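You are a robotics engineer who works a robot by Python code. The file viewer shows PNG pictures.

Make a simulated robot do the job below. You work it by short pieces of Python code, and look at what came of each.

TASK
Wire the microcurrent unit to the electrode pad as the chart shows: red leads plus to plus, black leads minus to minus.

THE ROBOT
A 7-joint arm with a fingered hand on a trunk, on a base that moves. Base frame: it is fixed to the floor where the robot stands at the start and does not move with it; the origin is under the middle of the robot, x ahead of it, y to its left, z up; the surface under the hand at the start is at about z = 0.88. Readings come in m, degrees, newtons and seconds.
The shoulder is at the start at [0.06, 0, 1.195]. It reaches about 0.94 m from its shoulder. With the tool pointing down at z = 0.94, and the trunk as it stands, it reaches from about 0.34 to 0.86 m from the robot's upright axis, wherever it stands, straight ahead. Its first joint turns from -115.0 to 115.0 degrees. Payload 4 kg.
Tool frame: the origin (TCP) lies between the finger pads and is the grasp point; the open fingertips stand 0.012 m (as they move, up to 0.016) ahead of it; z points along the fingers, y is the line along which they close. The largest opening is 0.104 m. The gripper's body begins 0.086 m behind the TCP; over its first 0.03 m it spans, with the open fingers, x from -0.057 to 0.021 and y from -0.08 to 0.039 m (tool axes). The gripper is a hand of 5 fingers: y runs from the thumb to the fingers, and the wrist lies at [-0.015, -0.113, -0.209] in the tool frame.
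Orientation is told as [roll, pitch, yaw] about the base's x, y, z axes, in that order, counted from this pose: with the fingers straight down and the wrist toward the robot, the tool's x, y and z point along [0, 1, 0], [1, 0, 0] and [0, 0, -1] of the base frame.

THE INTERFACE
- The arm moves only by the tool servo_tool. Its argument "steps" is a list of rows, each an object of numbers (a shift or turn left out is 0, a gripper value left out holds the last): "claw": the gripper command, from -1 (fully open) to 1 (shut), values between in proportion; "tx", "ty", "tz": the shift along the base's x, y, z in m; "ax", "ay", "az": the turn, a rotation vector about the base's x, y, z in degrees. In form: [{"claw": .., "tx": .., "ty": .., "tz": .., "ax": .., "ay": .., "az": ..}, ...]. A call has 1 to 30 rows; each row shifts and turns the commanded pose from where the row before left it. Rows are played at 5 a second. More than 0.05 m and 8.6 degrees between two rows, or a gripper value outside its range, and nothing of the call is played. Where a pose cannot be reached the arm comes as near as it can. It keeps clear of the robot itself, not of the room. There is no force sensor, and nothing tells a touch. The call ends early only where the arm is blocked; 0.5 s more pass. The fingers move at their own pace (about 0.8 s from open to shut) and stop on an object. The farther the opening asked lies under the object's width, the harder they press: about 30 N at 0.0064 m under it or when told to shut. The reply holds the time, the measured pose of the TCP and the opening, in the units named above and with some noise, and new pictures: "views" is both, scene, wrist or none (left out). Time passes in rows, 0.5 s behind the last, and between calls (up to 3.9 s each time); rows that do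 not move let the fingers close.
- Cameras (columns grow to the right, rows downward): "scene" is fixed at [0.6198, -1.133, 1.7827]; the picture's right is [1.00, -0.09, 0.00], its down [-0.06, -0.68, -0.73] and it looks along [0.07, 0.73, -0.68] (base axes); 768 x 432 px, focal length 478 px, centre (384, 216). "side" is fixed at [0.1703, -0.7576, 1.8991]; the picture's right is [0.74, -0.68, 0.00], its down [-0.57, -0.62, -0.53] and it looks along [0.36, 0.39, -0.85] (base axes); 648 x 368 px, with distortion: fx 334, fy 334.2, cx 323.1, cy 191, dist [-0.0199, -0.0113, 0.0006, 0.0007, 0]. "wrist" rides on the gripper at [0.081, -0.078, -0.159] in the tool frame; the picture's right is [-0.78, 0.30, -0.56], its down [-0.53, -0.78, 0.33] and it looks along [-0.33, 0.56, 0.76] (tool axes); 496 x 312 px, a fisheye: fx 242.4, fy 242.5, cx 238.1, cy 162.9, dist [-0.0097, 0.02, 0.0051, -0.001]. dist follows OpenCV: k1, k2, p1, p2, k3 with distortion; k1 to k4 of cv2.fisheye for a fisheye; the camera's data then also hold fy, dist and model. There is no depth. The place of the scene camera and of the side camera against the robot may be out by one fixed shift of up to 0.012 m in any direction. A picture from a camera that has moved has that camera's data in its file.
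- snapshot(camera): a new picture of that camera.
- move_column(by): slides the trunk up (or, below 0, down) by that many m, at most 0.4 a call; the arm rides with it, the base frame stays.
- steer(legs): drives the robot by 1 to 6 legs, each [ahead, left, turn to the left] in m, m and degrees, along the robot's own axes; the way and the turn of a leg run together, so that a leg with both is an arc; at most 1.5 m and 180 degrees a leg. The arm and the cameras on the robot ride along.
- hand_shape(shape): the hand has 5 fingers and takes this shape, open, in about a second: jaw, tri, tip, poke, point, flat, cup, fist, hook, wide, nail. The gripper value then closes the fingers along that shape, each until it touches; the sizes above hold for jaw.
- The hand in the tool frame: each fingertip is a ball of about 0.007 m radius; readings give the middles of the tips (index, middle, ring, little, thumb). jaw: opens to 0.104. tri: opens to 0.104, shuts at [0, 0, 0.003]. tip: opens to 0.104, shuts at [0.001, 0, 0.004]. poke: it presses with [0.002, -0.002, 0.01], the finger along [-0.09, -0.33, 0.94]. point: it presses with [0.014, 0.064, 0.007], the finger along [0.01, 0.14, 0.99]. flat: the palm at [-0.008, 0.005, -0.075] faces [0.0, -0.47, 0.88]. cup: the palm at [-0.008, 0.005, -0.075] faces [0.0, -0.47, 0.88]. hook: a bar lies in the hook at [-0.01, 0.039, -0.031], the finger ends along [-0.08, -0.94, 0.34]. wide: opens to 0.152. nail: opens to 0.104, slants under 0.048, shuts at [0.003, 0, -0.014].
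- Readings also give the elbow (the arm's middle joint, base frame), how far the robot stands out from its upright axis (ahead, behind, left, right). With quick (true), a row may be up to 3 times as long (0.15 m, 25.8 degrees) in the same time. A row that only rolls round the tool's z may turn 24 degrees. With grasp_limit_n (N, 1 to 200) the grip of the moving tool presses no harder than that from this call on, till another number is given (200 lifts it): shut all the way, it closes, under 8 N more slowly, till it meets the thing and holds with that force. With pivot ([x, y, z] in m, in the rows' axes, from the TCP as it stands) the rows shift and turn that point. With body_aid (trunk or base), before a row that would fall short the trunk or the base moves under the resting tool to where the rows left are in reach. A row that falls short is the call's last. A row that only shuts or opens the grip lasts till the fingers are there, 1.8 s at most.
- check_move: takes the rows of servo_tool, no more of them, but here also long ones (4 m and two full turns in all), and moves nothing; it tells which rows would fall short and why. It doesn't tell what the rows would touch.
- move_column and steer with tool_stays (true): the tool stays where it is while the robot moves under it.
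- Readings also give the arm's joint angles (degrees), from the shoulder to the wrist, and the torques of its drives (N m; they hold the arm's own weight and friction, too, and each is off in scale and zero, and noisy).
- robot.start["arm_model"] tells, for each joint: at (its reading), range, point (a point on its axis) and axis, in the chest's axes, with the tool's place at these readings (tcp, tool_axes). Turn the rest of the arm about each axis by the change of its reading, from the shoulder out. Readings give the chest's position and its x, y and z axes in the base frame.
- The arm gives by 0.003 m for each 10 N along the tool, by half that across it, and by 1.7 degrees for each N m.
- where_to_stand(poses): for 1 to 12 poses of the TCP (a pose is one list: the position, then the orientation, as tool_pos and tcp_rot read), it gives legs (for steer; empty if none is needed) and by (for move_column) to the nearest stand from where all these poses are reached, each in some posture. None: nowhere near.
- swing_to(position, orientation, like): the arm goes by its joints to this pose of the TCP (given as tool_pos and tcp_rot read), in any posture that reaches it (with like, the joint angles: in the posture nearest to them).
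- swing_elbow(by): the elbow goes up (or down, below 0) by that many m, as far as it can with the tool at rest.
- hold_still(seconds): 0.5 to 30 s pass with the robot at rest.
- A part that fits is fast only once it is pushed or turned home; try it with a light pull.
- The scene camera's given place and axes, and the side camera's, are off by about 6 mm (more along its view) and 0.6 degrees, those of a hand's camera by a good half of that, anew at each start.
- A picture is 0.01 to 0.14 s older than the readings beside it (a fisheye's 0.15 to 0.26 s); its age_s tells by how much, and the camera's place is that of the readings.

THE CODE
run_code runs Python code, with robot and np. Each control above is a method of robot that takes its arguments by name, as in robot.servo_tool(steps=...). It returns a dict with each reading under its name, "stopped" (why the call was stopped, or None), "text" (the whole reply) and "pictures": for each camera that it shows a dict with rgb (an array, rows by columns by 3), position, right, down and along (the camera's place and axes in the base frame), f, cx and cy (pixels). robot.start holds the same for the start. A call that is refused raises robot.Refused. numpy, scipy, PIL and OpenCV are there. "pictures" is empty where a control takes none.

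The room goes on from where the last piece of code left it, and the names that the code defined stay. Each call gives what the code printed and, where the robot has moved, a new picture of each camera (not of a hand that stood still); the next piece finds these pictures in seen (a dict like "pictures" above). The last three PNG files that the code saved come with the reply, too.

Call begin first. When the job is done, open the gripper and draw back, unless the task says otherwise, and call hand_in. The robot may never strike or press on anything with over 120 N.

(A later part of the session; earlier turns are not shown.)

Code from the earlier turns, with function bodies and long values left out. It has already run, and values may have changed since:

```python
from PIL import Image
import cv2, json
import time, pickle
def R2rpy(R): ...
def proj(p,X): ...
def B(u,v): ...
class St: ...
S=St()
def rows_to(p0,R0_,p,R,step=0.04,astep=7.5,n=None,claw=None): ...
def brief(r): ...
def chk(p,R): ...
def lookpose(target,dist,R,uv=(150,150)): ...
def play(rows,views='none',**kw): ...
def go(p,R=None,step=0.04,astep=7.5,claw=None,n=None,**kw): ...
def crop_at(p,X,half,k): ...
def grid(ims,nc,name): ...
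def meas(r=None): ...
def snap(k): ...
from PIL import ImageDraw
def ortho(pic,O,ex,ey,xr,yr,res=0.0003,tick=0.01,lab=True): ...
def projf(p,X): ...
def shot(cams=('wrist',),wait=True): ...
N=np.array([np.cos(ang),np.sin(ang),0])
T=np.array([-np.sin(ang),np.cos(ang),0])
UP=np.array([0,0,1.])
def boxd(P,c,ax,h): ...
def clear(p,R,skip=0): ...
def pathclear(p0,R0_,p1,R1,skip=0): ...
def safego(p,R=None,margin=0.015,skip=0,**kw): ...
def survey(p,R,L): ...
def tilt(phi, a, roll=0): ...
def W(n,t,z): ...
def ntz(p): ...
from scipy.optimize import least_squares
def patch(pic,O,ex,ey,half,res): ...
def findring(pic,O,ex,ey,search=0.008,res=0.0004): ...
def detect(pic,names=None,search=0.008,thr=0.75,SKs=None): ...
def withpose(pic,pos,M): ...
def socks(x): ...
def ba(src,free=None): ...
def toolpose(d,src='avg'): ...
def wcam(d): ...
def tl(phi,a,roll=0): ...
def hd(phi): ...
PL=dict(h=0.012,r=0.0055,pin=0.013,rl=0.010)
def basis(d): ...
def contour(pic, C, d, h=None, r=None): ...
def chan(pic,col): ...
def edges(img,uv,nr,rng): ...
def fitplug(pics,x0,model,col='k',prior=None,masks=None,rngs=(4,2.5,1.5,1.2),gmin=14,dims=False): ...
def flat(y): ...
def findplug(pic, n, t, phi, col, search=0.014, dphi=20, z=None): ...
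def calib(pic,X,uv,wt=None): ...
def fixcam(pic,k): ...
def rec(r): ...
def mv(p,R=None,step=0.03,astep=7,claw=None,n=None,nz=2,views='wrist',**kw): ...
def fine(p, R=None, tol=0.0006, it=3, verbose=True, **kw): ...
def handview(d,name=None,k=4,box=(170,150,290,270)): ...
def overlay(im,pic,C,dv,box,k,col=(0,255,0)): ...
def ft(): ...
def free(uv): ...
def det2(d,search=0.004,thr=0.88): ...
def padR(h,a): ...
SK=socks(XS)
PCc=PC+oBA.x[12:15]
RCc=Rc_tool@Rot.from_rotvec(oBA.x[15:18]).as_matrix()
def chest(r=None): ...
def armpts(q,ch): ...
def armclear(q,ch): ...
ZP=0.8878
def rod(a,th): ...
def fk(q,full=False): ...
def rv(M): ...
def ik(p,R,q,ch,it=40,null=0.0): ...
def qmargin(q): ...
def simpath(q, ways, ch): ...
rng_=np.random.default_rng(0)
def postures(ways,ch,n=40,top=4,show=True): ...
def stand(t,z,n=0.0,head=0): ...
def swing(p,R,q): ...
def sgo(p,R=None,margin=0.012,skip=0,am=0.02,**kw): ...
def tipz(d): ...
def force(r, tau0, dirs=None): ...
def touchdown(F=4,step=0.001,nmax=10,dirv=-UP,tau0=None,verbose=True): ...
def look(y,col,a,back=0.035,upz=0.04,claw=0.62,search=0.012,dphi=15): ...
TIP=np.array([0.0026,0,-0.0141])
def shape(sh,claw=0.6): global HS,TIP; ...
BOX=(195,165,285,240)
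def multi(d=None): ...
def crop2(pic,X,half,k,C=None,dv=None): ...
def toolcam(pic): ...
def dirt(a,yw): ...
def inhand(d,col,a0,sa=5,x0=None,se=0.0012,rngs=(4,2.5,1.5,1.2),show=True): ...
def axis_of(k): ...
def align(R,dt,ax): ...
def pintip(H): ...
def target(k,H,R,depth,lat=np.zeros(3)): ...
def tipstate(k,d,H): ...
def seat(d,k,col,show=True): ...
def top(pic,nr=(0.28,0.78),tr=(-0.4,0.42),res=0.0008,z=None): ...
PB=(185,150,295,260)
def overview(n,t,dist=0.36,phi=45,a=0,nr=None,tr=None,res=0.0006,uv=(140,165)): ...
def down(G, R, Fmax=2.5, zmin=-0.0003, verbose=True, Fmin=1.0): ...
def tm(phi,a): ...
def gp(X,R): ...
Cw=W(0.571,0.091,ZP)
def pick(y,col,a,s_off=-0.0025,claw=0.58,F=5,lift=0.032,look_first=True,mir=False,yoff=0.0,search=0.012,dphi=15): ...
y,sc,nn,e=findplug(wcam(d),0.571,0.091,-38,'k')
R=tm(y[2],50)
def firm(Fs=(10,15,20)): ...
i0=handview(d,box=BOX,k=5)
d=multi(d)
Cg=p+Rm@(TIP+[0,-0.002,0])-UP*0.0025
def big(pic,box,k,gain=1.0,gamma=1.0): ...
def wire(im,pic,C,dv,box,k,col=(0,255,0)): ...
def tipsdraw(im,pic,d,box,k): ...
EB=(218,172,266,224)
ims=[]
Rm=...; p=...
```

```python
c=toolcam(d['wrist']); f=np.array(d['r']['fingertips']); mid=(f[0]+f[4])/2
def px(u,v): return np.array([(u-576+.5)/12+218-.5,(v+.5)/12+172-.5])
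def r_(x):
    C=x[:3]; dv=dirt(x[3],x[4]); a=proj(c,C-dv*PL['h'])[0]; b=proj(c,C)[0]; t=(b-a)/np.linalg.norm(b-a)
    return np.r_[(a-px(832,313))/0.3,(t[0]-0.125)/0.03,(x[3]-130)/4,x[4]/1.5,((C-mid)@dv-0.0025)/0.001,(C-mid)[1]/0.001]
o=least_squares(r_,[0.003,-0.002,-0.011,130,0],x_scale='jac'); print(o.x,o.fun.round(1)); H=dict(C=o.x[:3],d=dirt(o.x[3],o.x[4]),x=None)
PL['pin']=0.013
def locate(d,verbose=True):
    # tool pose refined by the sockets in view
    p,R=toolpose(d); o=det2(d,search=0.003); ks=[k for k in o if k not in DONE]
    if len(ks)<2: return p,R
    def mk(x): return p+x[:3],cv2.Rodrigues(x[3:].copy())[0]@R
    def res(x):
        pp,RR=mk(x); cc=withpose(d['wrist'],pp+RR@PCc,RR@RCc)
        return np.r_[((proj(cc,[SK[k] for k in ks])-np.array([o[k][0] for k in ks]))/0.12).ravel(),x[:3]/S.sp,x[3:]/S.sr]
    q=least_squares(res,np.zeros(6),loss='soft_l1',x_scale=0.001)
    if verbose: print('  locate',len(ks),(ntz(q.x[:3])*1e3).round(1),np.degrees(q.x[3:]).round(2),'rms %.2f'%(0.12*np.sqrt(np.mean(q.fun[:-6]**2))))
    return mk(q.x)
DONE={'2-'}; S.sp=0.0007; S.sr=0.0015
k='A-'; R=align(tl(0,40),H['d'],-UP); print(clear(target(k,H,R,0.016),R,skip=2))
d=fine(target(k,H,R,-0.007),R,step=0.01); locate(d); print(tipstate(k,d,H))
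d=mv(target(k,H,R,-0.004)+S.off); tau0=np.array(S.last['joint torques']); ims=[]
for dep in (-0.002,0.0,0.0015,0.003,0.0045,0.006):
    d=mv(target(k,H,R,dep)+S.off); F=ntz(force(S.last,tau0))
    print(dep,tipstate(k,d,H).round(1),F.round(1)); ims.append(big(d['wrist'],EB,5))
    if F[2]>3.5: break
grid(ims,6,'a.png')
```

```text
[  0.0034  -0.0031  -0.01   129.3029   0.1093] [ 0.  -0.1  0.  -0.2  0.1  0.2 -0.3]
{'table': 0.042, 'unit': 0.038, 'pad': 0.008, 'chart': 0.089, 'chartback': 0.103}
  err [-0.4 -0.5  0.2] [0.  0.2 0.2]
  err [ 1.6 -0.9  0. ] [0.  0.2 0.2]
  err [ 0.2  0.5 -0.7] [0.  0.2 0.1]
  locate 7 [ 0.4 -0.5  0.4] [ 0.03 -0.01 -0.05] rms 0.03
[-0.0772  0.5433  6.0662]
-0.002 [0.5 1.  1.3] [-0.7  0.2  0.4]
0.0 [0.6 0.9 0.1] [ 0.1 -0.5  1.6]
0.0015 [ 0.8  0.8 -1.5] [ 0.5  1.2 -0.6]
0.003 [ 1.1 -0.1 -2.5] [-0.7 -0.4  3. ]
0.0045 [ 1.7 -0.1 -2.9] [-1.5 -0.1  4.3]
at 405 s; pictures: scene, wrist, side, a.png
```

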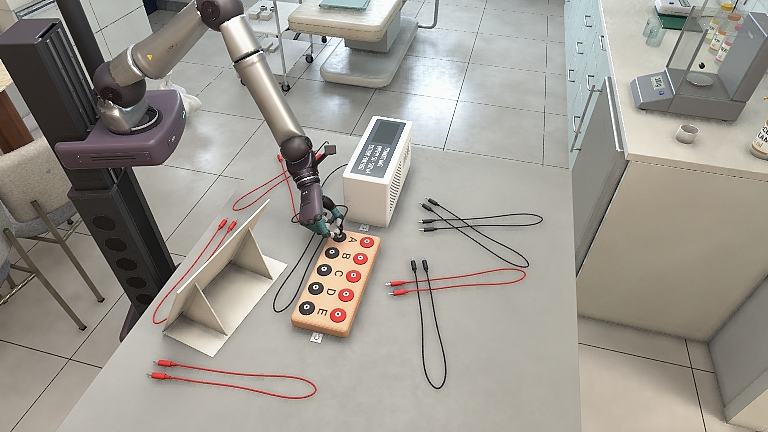

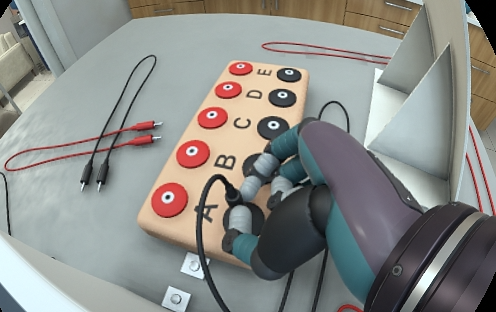

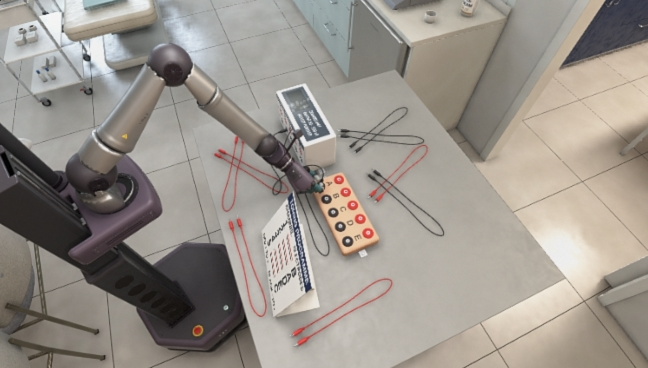

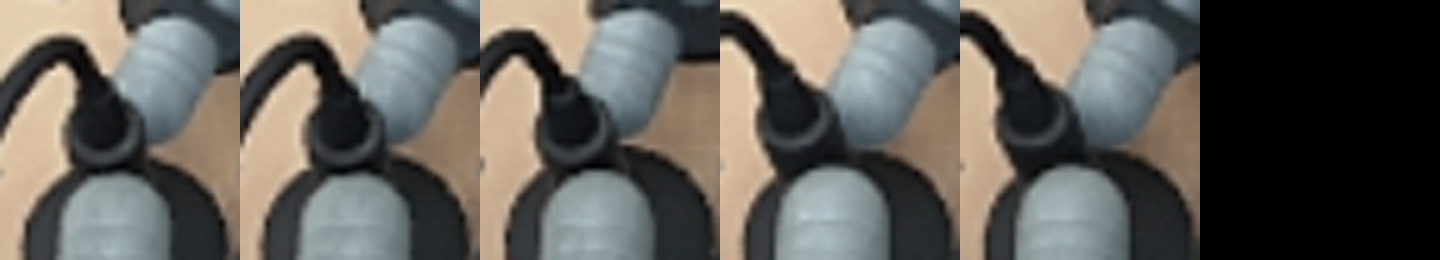

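```python
d=multi(d); ims=[crop2(d['scene'],SK[k],14,16),crop2(d['side'],SK[k],14,16)]
d=mv(S.p+UP*0.012,step=0.004); print(ft(),tipstate(k,d,H)); d=multi(d)
ims+=[crop2(d['scene'],SK[k],14,16),big(d['wrist'],EB,9,1.3,0.7)]
grid(ims,2,'a.png')
```

```text
open 0.0033 idx [0.0043, 0.0082, -0.0118] thb [0.0034, -0.0124, -0.0152] [0.8479 0.8928 7.6122]
at 406 s; pictures: scene, wrist, side, a.png
```

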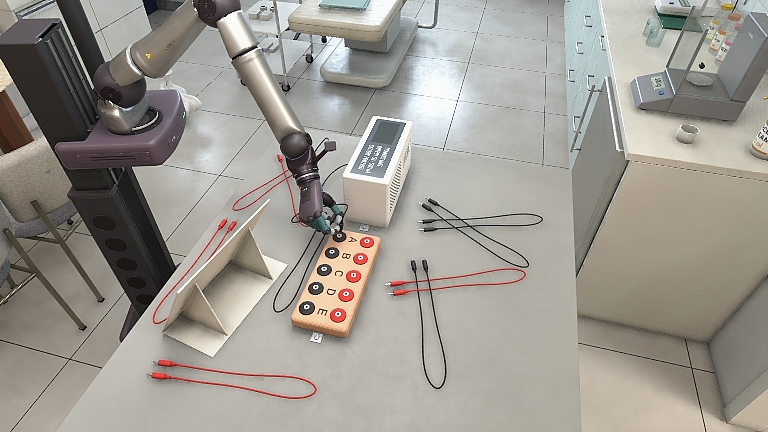

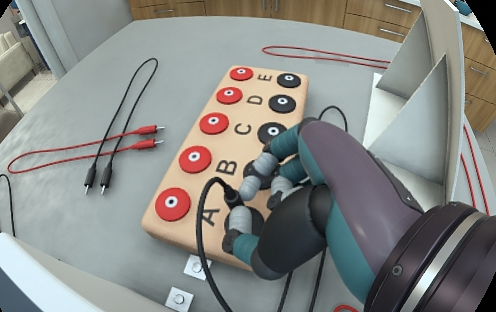

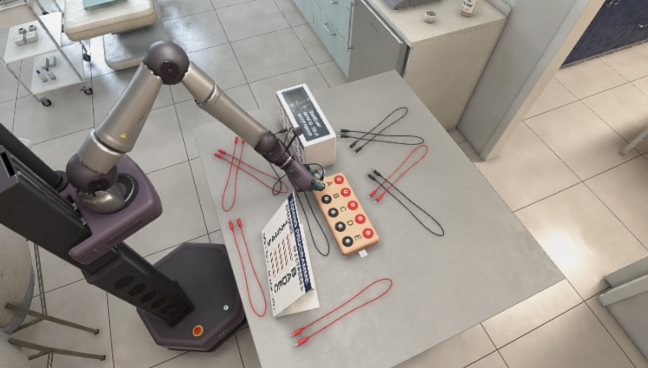

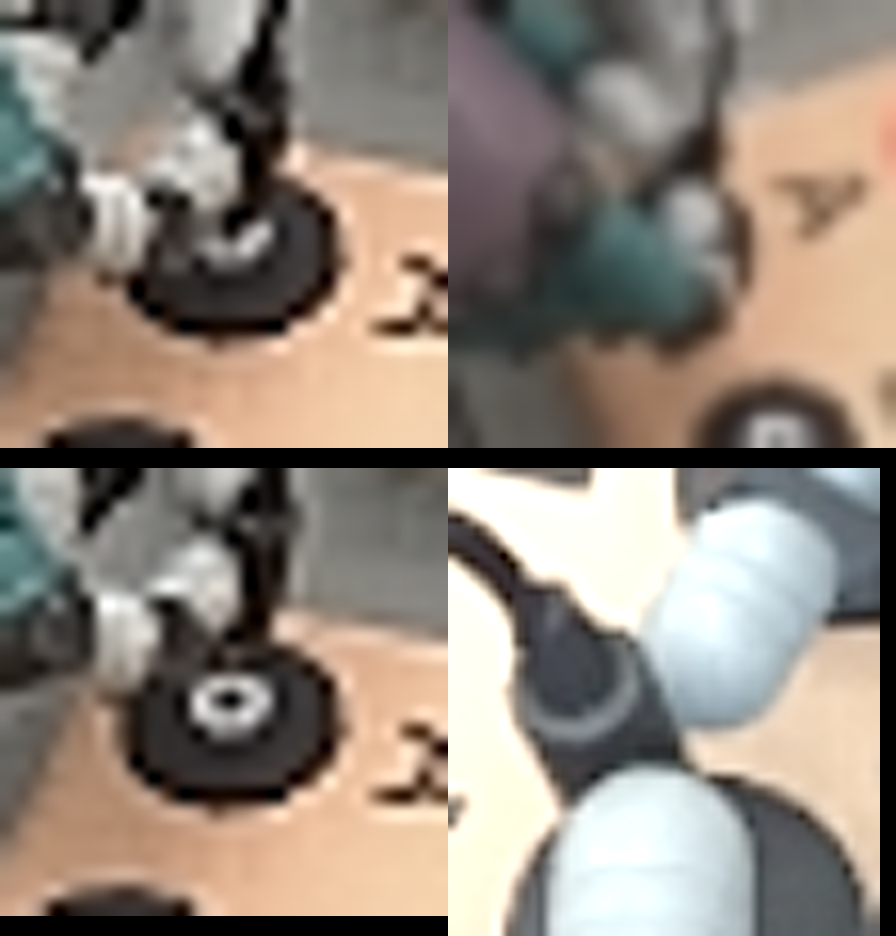

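```python
play([dict(claw=1.0)]*2,grasp_limit_n=6); print(ft())
sgo(S.p+UP*0.05,margin=0.004)
sgo(*gp(W(0.58,-0.03,1.02),tl(40,25))); print(ft())
sgo(*gp(W(0.56,0.02,1.02),tl(100,-10)))
sgo(*gp(W(0.54,0.07,0.97),tm(-20,48))); print(ft())
sgo(*gp(W(0.545,0.075,ZP+0.012),tm(-10,48)),margin=0.004); d=mv(S.p); print(ft(),tipz(d)); i0=handview(d,box=PB,k=3)
play([dict(claw=0.55)],grasp_limit_n=200); d=mv(S.p+UP*0.03,step=0.008); i1=Image.fromarray(d['wrist']['rgb'])
grid([i0,i1],2,'a.png')
```

```text
open 0.0040 idx [0.0041, 0.0076, -0.013] thb [0.0034, -0.0124, -0.0152]
open 0.0041 idx [0.0041, 0.0076, -0.013] thb [0.0034, -0.0124, -0.0152]
open 0.0041 idx [0.0041, 0.0076, -0.013] thb [0.0039, -0.013, -0.016]
open 0.0040 idx [0.0041, 0.0076, -0.013] thb [0.003, -0.0124, -0.0147] 0.010901826993675479
at 420 s; pictures: scene, wrist, side, a.png
```

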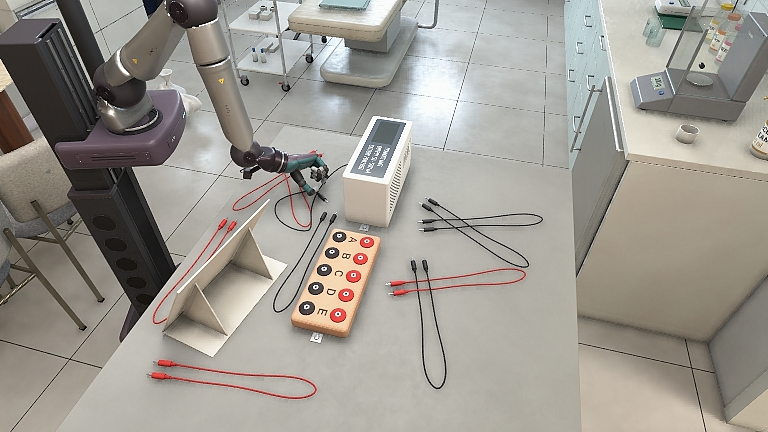

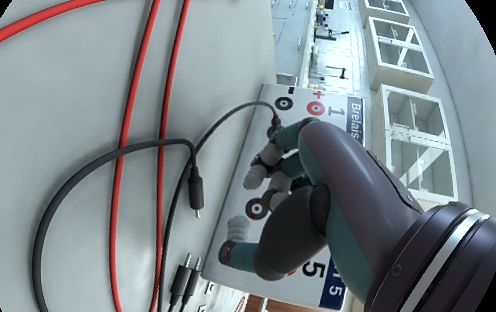

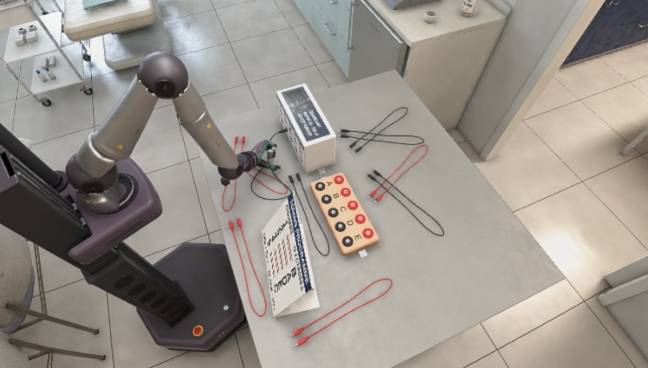

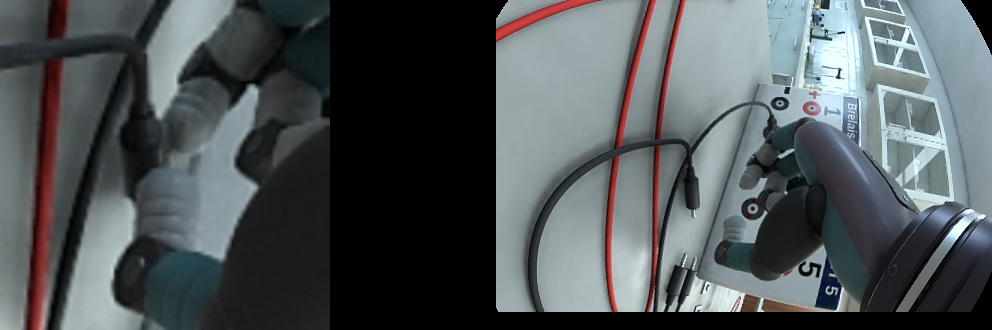

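```python
sgo(S.p+UP*0.12,margin=0.004); sgo(W(0.52,0.10,1.2))
swing(W(0.46,0.12,1.2),tl(50,10),[-5,25,0,110,0,10,30])
overview(0.50,0.06,0.36,phi=50,res=0.0006,nr=(0.3,0.68),tr=(-0.18,0.32)).save('a.png'); brief(S.last)
```

```text
t 427.3 pos [ 0.4739 -0.0393  1.1995] rot [9.9, 0.2, -59.3] open 0.0243 q [-58.7, -1.9, -52.0, 114.8, -42.3, 49.6, 92.6] stop None
t 429.7 pos [ 0.3914 -0.0973  1.0583] rot [0.0, 0.0, -59.2] open 0.0243 q [-55.0, 12.8, -60.7, 134.7, -49.4, 25.2, 99.2] stop None
at 430 s; pictures: scene, wrist, side, a.png
```

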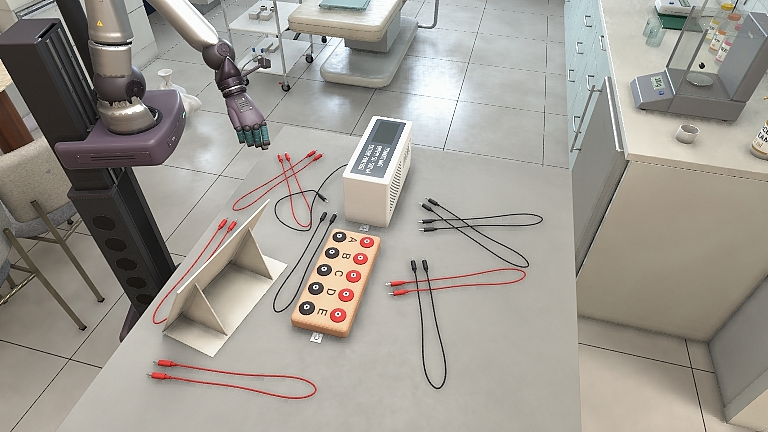

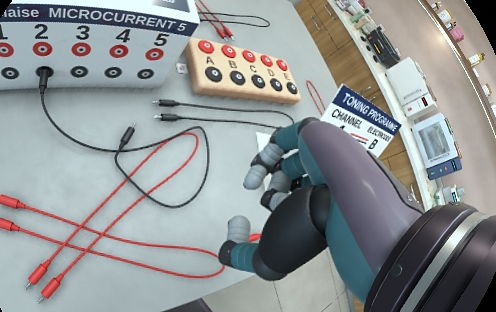

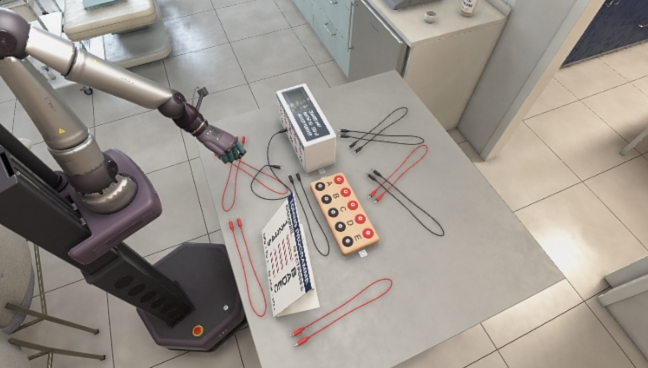

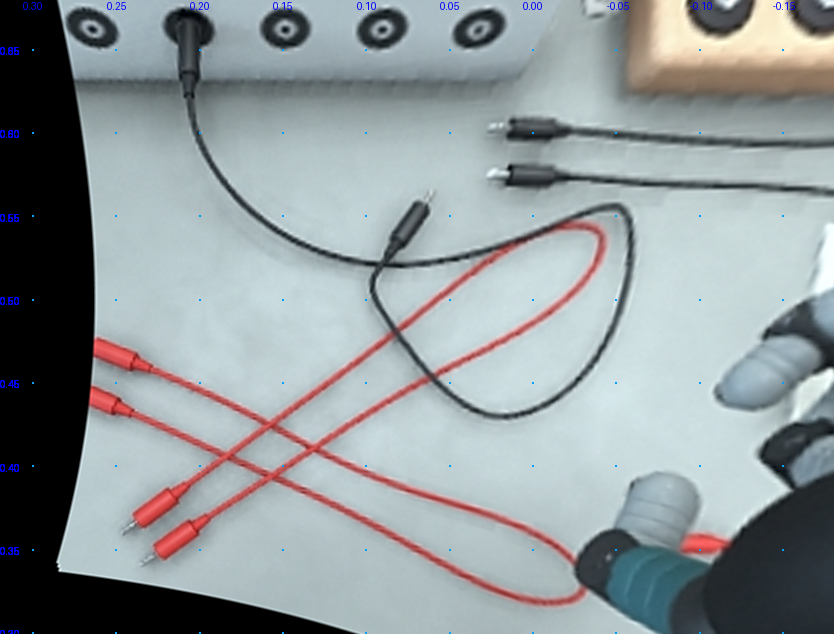

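```python
y,sc,nn,e=findplug(wcam(S.d),0.546,0.073,-35,'k'); print(y,sc,nn,e)
sgo(W(0.50,0.09,0.98),tl(-10,20))
R=tl(-30,20); sgo(W(y[0],y[1],ZP)-hd(-30)*0.03+UP*0.03-R@TIP,R,margin=0.004); d=mv(S.p); y,sc,nn,e=findplug(wcam(d),*y,'k'); print(y,sc,nn,e)
crop2(wcam(d),W(y[0],y[1],ZP),40,5,W(y[0],y[1],ZP),hd(y[2])).save('b.png')
d=pick([y[0],y[1],y[2]+4],'k',20,look_first=False,lift=0.012); H=inhand(d,'k',20)
```

```text
[  0.5451   0.0746 -36.0465] 0.88 36 0.14
[  0.546    0.0753 -35.1018] 0.78 36 0.18
down z/F 2.7/0.6 0.4/0.4 0.5/-0.0 0.2/0.6 -0.1/3.3 err [-0.7 -0.1 -0.1]
open 0.0064 idx [0.0036, 0.01, -0.0141] thb [0.0034, -0.0132, -0.0146] z 0.6
open 0.0060 idx [0.0036, 0.0091, -0.013] thb [0.002, -0.0131, -0.0145]
inhand s 3.0 y -0.8 e 0.1 a 18.8 yaw 0.3 n 25 rms 0.20 C [  5.6  -2.5 -12.6]
at 444 s; pictures: scene, wrist, side, b.png, a.png
```

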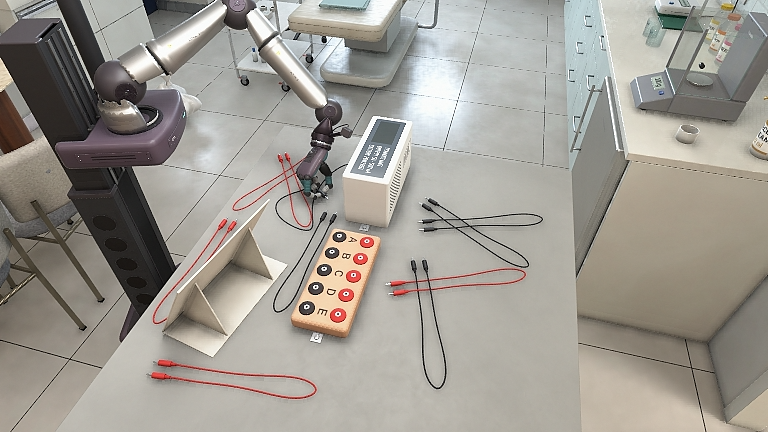

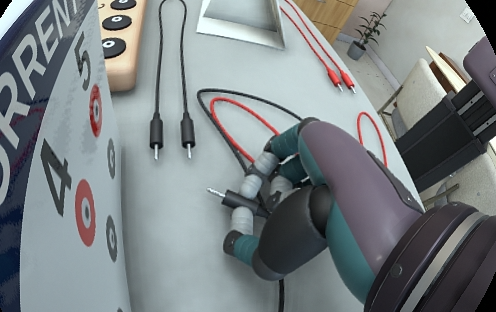

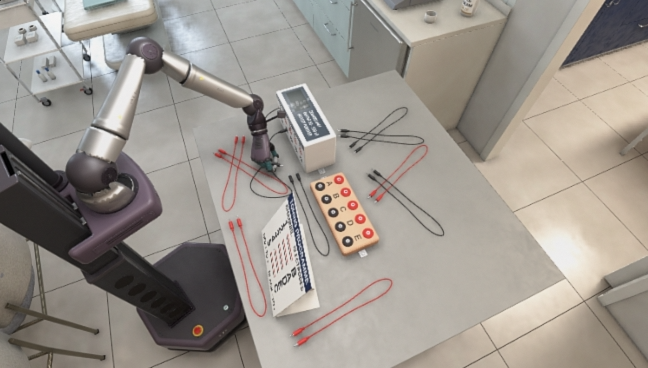

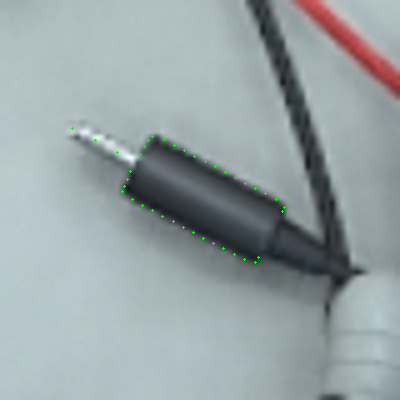

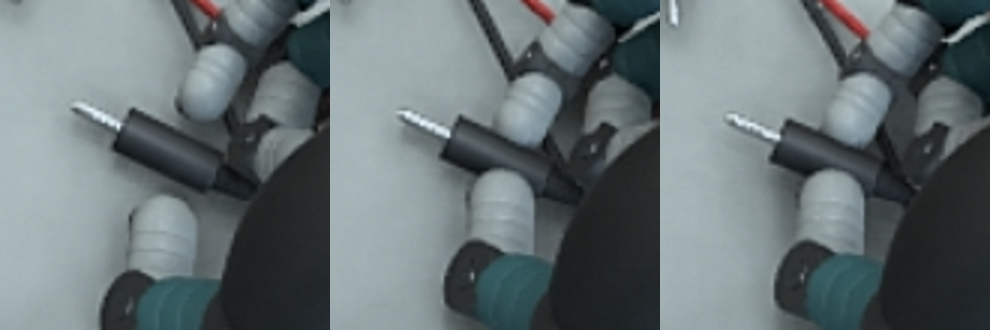

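```python
ZU=1.0432
def pivot(a,col,t=0.07,n=0.6505,H=None):
    R=tl(0,a); GP=W(n,t,ZU+0.006)
    sgo(*gp(W(0.57,t,1.085),tl(0,(a+20)/2)),margin=0.004)
    sgo(*gp(GP+UP*0.03,R),margin=0.002); d=fine(*gp(GP+UP*0.015,R),it=2,verbose=False)
    d=mv(S.p-UP*0.003); tau0=np.array(S.last['joint torques']); ims=[handview(d,box=PB,k=3)]; lg=[]
    for i in range(14):
        z=(toolpose(d)[0]+R@TIP-GP)[2]; d=mv(S.p-UP*(0.002 if z>0.004 else 0.001),nz=1); f=force(S.last,tau0,UP)[0]; p,Rm=toolpose(d); z=(p+Rm@TIP-GP)[2]; lg.append('%.1f/%.1f'%(1e3*z,f))
        if f>6.5 or z<-0.0005 or (f>4 and z<0.001): break
    print(' '.join(lg),ft()); ims.append(handview(d,box=PB,k=3)); S.dP=d
    d=mv(S.p+UP*0.025,step=0.005); print(ft()); ims.append(handview(d,box=PB,k=3)); S.ims=ims
    return d
sgo(*gp(W(0.535,0.075,0.98),S.R),margin=0.003); 
d=pivot(45,'k'); 
sgo(*gp(W(0.57,0.0,1.07),S.R),margin=0.004); d=mv(S.p); print(ft())
for a0 in (30,36,42,48,54): H=inhand(d,'k',a0,sa=0.5)
H=inhand(d,'k',43,sa=10)
grid(S.ims+[crop2(H['cam'],H['C'],33,5,H['C'],H['d'])],4,'a.png')
```

```text
8.7/0.3 6.6/-0.4 5.0/0.2 2.9/-0.1 1.7/0.8 1.5/2.0 0.7/3.1 0.3/3.9 -1.3/4.6 open 0.0058 idx [0.0036, 0.0091, -0.013] thb [0.0031, -0.0131, -0.015]
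open 0.0057 idx [0.0036, 0.0091, -0.013] thb [0.0019, -0.0132, -0.0152]
open 0.0057 idx [0.0036, 0.0091, -0.013] thb [0.0019, -0.0132, -0.0152]
inhand s -3.2 y -0.5 e 0.6 a 30.0 yaw -0.2 n 16 rms 0.36 C [ -0.3  -2.3 -15.2]
inhand s 0.6 y -6.0 e -11.0 a 36.2 yaw 5.5 n 26 rms 0.55 C [  9.7  -7.8 -22.6]
inhand s -0.3 y -5.8 e -10.6 a 41.9 yaw 7.9 n 26 rms 0.54 C [  9.6  -7.6 -22.2]
inhand s 4.3 y 0.1 e 0.4 a 47.9 yaw 8.2 n 25 rms 0.55 C [  5.4  -1.7 -10.7]
inhand s 3.4 y -0.9 e -2.0 a 53.7 yaw 11.1 n 25 rms 0.57 C [  6.4  -2.7 -12.5]
inhand s -0.6 y -5.9 e -10.8 a 39.9 yaw 7.1 n 26 rms 0.53 C [  9.7  -7.7 -22.4]
at 460 s; pictures: scene, wrist, side, a.png
```

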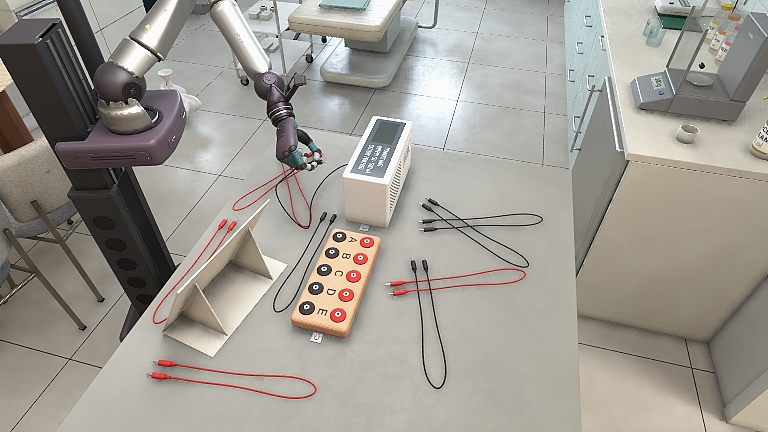

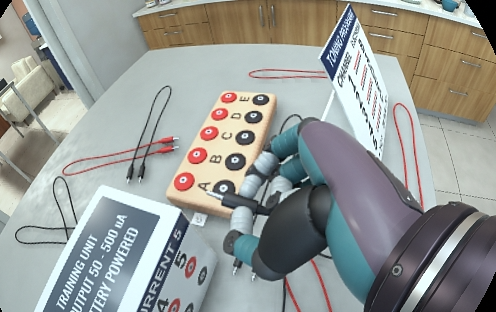

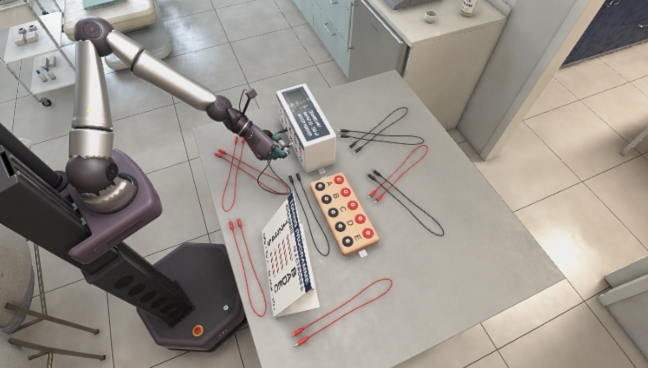

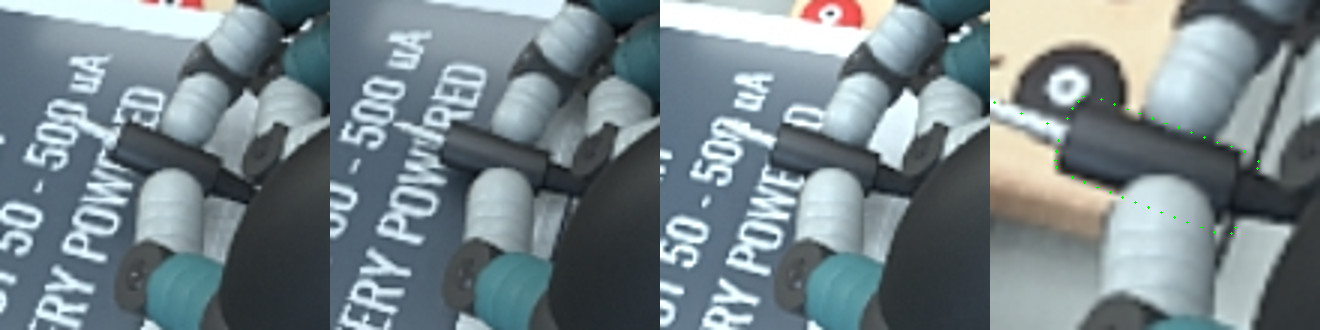

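```python
def merged(ds):
    d=dict(ds[-1]); w=dict(d['wrist']); w['rgb']=np.median([x['wrist']['rgb'] for x in ds],0).astype(np.uint8); d['wrist']=w; return d
sgo(*gp(W(0.54,0.18,1.07),S.R)); ds=[mv(S.p),mv(S.p+T*0.02),mv(S.p+N*0.02)]; dm=merged(ds)
for a0 in (30,36,42,48,54): H=inhand(dm,'k',a0,sa=0.5,rngs=(3,2,1.5,1.2))
for x in ds: inhand(x,'k',43,sa=10,rngs=(3,2,1.5,1.2))
H=inhand(dm,'k',43,sa=10,rngs=(3,2,1.5,1.2))
IB=(200,175,280,230); tipsdraw(wire(big(dm['wrist'],IB,11,1.1,0.8),H['cam'],H['C'],H['d'],IB,11),H['cam'],dm,IB,11).save('a.png')
```

```text
inhand s 3.6 y -0.8 e 0.0 a 29.9 yaw -0.5 n 28 rms 0.22 C [  5.8  -2.6 -12.3]
inhand s 3.4 y -0.4 e 0.6 a 35.8 yaw 2.5 n 28 rms 0.31 C [  5.2  -2.2 -11.6]
inhand s 3.7 y -0.2 e 0.7 a 41.8 yaw 5.6 n 28 rms 0.43 C [  5.1  -1.9 -11.1]
inhand s 3.4 y -0.6 e -0.5 a 47.8 yaw 8.7 n 28 rms 0.48 C [  5.4  -2.4 -11.9]
inhand s 2.3 y -0.7 e -0.5 a 54.0 yaw 10.7 n 23 rms 0.24 C [  4.5  -2.4 -12.6]
inhand s 3.4 y -0.7 e -0.5 a 32.1 yaw 0.5 n 28 rms 0.27 C [  5.6  -2.4 -12.2]
inhand s 3.6 y -0.7 e -0.6 a 27.6 yaw -1.4 n 28 rms 0.24 C [  5.8  -2.4 -12. ]
inhand s 3.7 y -1.0 e -1.3 a 24.9 yaw -2.6 n 27 rms 0.32 C [  6.3  -2.8 -12.5]
inhand s 3.4 y -0.7 e -0.4 a 33.0 yaw 1.4 n 28 rms 0.27 C [  5.5  -2.4 -12.1]
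at 464 s; pictures: scene, wrist, side, a.png
```

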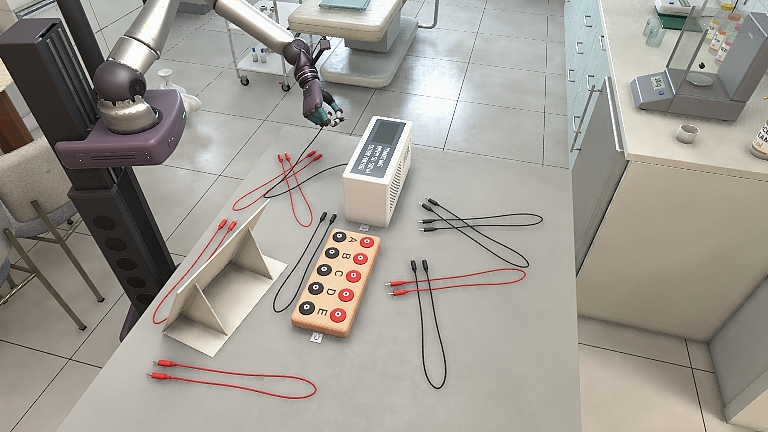

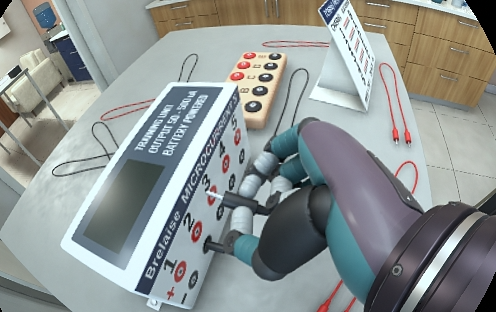

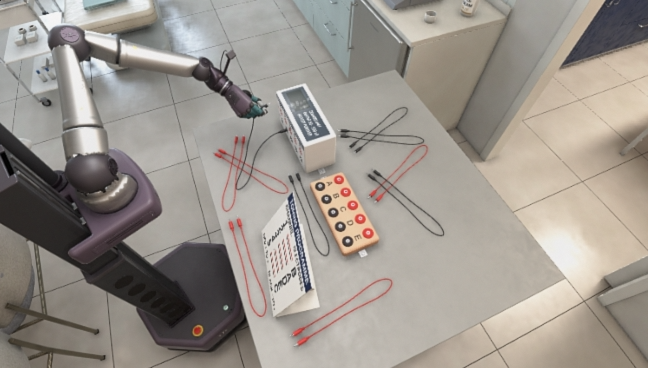

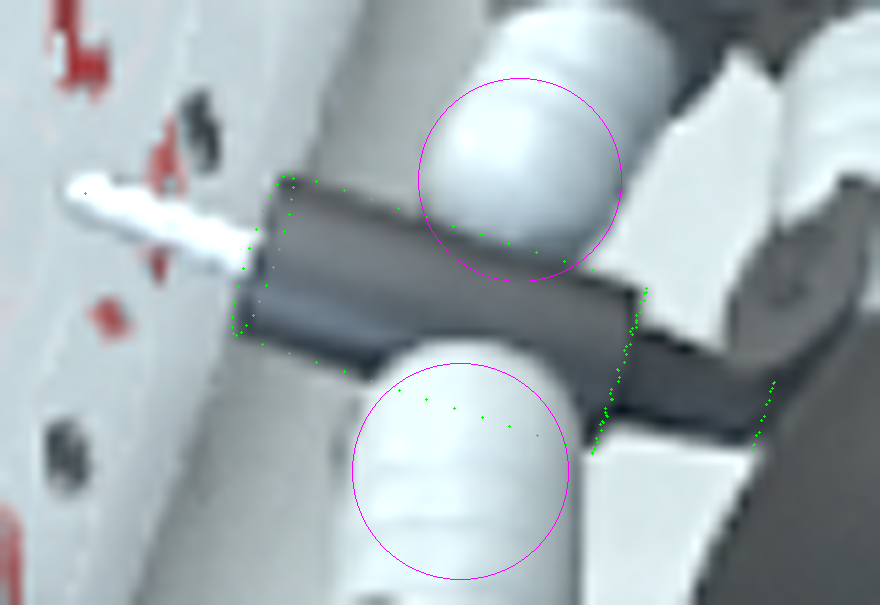

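```python
H=inhand(dm,'k',31,sa=1.5,rngs=(3,2,1.5,1.2)); k='A-'
R=align(padR(-45,31),H['d'],-UP); print(clear(target(k,H,R,0.016),R,skip=2))
ways=[(S.p,S.R),gp(W(0.58,-0.02,1.08),tl(-20,60)),(target(k,H,R,-0.06),R),(target(k,H,R,0.016),R)]
print(simpath(np.array(S.last['joint angles']),ways,chest()))
sgo(*ways[1]); sgo(*ways[2]); brief(S.last)
d=fine(target(k,H,R,-0.006),R,step=0.012); print(tipstate(k,d,H),ft()); d=multi(d); p,Rm=locate(d)
cw=withpose(d['wrist'],p+Rm@PCc,Rm@RCc); Cw=p+Rm@H['C']; dw=Rm@H['d']
grid([crop2(cw,SK[k]+UP*0.012,30,8,Cw,dw),crop2(d['scene'],SK[k]+UP*0.012,15,16,Cw,dw),crop2(d['side'],SK[k]+UP*0.012,15,16,Cw,dw)],3,'a.png')
```

```text
inhand s 3.6 y -0.8 e 0.0 a 29.9 yaw -0.5 n 28 rms 0.22 C [  5.8  -2.5 -12.2]
{'table': 0.038, 'unit': 0.013, 'pad': 0.006, 'chart': 0.068, 'chartback': 0.105}
(array([  -8.7784,  154.2183, -131.1108,  102.7684,    5.5775,  -56.9868,   83.4062]), 0.7817398045633865, -0.062, np.float64(2.0467635946081012e-05))
Traceback (most recent call last):
  File "code60", line 6, in <module>
    sgo(*ways[1]); sgo(*ways[2]); brief(S.last)
                   ~~~^^^^^^^^^^
  File "code28", line 9, in sgo
    if min(c.values())<margin: raise RuntimeError('too near %s'%c)
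                               ^^^^^^^^^^^^^^^^^^^^^^^^^^^^^^^^^^^
RuntimeError: too near {'table': 0.113, 'unit': 0.011, 'pad': 0.082, 'chart': 0.085, 'chartback': 0.126}
at 467 s; pictures: scene, wrist, side
```

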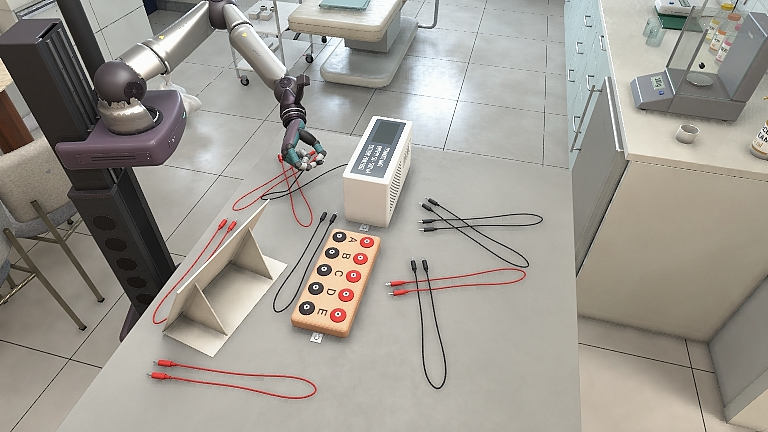

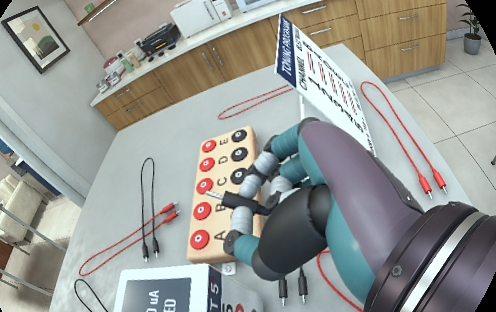

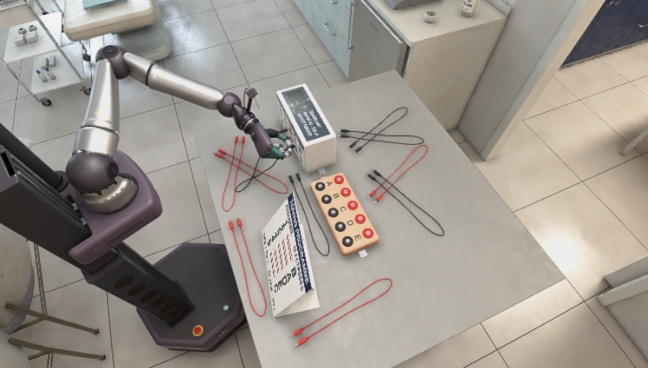

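```python
ways=[(S.p,S.R),gp(W(0.57,-0.01,1.07),tl(40,25)),gp(W(0.57,-0.02,1.06),tl(100,-10)),gp(W(0.60,-0.06,1.04),tl(135,-50)),(target(k,H,R,-0.04),R),(target(k,H,R,0.016),R)]
print(simpath(np.array(S.last['joint angles']),ways,chest()))
for w_ in ways[1:-1]: sgo(*w_,margin=0.008)
brief(S.last)
d=fine(target(k,H,R,-0.006),R,step=0.012); print(tipstate(k,d,H),ft()); d=multi(d); p,Rm=locate(d)
cw=withpose(d['wrist'],p+Rm@PCc,Rm@RCc); Cw=p+Rm@H['C']; dw=Rm@H['d']
grid([crop2(cw,SK[k]+UP*0.012,30,8,Cw,dw),crop2(d['scene'],SK[k]+UP*0.012,15,16,Cw,dw),crop2(d['side'],SK[k]+UP*0.012,15,16,Cw,dw)],3,'a.png')
```

```text
(array([  84.2698,  136.4755,  103.0955,  103.3528, -164.    ,   50.3674,  -34.686 ]), 0.0, -0.003, np.float64(0.030070258307094217))
t 476.9 pos [ 0.595  -0.3107  0.9871] rot [-59.8, -0.4, 25.7] open 0.0037 q [84.8, 111.3, 90.8, 106.5, -163.4, 51.9, -10.3] stop None
  err [  0.2  -1.5 -35.9] [-0.3 -0.2 -0. ]
  err [ -0.1  -0.7 -32.2] [-0.3 -0.2 -0.1]
  err [ -0.2   0.5 -31.4] [-0.2 -0.2 -0.1]
[ 0.0913 -0.8134 37.6992] open 0.0046 idx [0.0041, 0.0074, -0.013] thb [0.0029, -0.0134, -0.0152]
  locate 3 [0.2 0.3 0.2] [-0.01 -0.    0.05] rms 0.06
at 480 s; pictures: scene, wrist, side, a.png
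```

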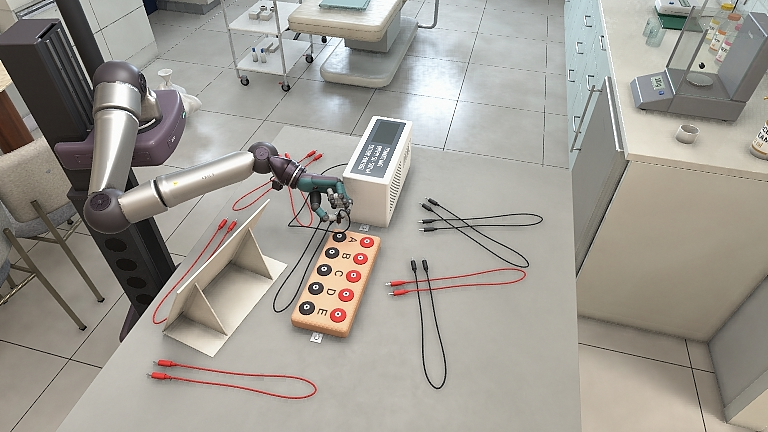

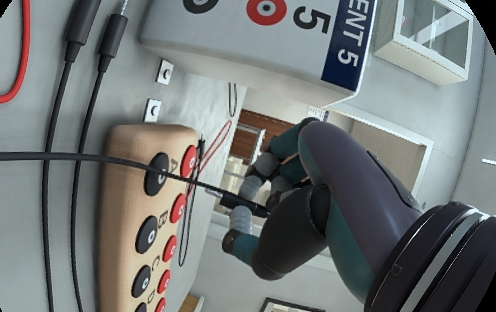

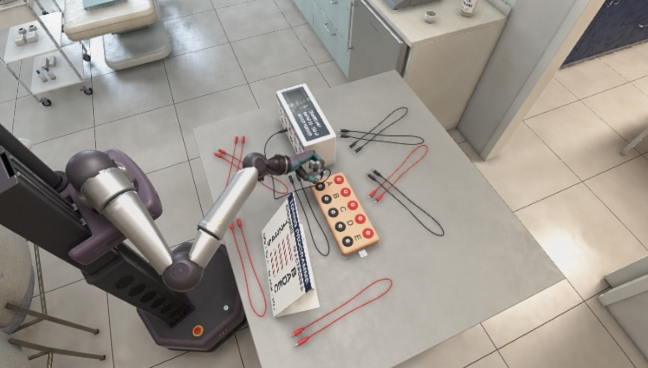

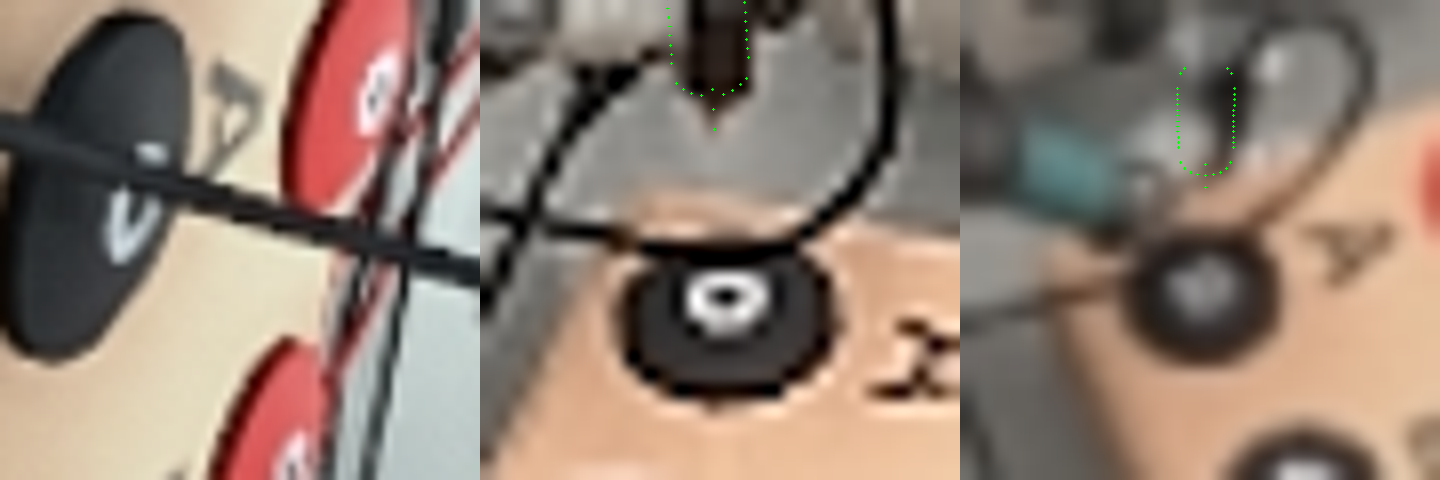

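```python
print(S.last['text'][:600])
def resync():
    S.last=robot.hold_still(seconds=0.5); S.p,S.R=meas(); S.off=np.zeros(3)
resync(); q=np.array(S.last['joint angles']); print(armclear(q,chest()),S.last['elbow'])
def plan(goal,n=60,via=None,spread=(0.05,0.5),after=(),q=None,start=None,zmin=1.03,show=True,nv=1):
    q=np.array(S.last['joint angles']) if q is None else q; st=start or (S.p,S.R); ch=chest(); out=[]
    for i in range(n):
        ways=[st]; base=via or []
        if not via and i>0:
            w=rv(goal[1]@st[1].T); base=[(st[0]+(goal[0]-st[0])*f,cv2.Rodrigues(w*f)[0]@st[1]) for f in np.arange(1,nv+1)/(nv+1)]
        for p,R in base:
            if i>0:
                p=p+rng_.normal(0,spread[0],3); R=cv2.Rodrigues(rng_.normal(0,spread[1],3)*rng_.uniform(0.3,1))[0]@R; p[2]=max(p[2],zmin)
            ways.append((p,R))
        ways.append(goal); hc=min(min(pathclear(*a,*b,skip=0).values()) for a,b in zip(ways[:-1],ways[1:]))
        if hc<min(0.015,min(clear(*st).values())-0.001,min(clear(*goal).values())-0.001): continue
        qe,mg,cl,we=simpath(q,ways+list(after),ch); ez=armpts(qe,ch)[0][5,2]-ch[0][2]
        L=sum(np.linalg.norm(rv(b[1]@a[1].T))+4*np.linalg.norm(b[0]-a[0]) for a,b in zip(ways[:-1],ways[1:]))
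        out.append((0.5*min(mg,25)+0.5*min(qmargin(qe),35)+200*min(cl,0.07)+60*min(ez,0.18)-4*L-(100 if we>0.003 else 0),ways,qe,mg,cl,we,ez,L))
    out.sort(key=lambda o:-o[0])
    if show:
        for o in out[:3]: print('  %.0f'%o[0],o[2].round(0),'margin %.0f clear %.3f err %.4f elbow %.2f L %.1f'%o[3:])
    return out[0][1] if out else None
t0=time.time()
ways=plan((target(k,H,R,-0.05),R),n=150,via=[gp(W(0.60,-0.06,1.06),tl(135,-30)),gp(W(0.58,-0.04,1.07),tl(100,0)),gp(W(0.60,-0.06,1.05),tl(135,-40))],after=[(target(k,H,R,0.016),R)],spread=(0.03,0.4)); print(time.time()-t0)
for p_,R_ in ways: print(ntz(p_),R2rpy(R_))
```

```text
time: 480.1
tool_pos: [0.594, -0.3118, 0.9848]
tcp_rot: [-59.9, -0.3, 25.9]
opening: 0.0046
shape: nail
fingertips: [[0.0041, 0.0074, -0.013], [-0.0076, -0.0033, -0.0574], [-0.0252, -0.0047, -0.0638], [-0.0371, -0.006, -0.0683], [0.0029, -0.0134, -0.0152]]
joint angles: [84.9, 112.5, 90.8, 106.2, -164.2, 51.6, -10.9]
joint torques: [0.15, -15.32, 9.36, 2.61, -0.86, -0.75, 0.01]
elbow: [0.0912, -0.3225, 1.0639]
joints allow a turn about the tool's z of: [0.0, -220.0]
trunk travel left (down, up): [-0.775, 0.215]
robot x, y, heading: [0.0017, 0.0011, 0.0]
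stands out: [0.63, 0.276, 0.276, 0.401]

{'table': 0.119, 'unit': 0.147, 'pad': 0.196, 'chart': 0.077, 'chartback': 0.09} [0.0872, -0.3239, 1.0615]
  -105 [ -18.   86.  -58.  105. -164.   56.  172.] margin 0 clear 0.056 err 0.1333 elbow 0.02 L 4.5
  -128 [  84.  137.  103.  103. -164.   50.  -35.] margin 0 clear -0.003 err 0.0320 elbow -0.26 L 3.1
  -129 [  84.  137.  103.  103. -164.   50.  -35.] margin 0 clear -0.003 err 0.0320 elbow -0.26 L 3.4
8.967684030532837
[ 0.6636 -0.0979  0.9847] [-59.8  -0.3  25.9]
[ 0.6373 -0.0657  1.0873] [-24.3655  -4.7087  23.8628]
[ 0.5792 -0.0472  1.0717] [-20.1478 -16.9181 -26.3808]
[ 0.6321 -0.1454  1.03  ] [-71.6311 -26.5875  32.0676]
[ 0.664  -0.0968  0.9972] [-60.1019  -0.4686  25.7045]
at 481 s; pictures: scene, wrist, side
```

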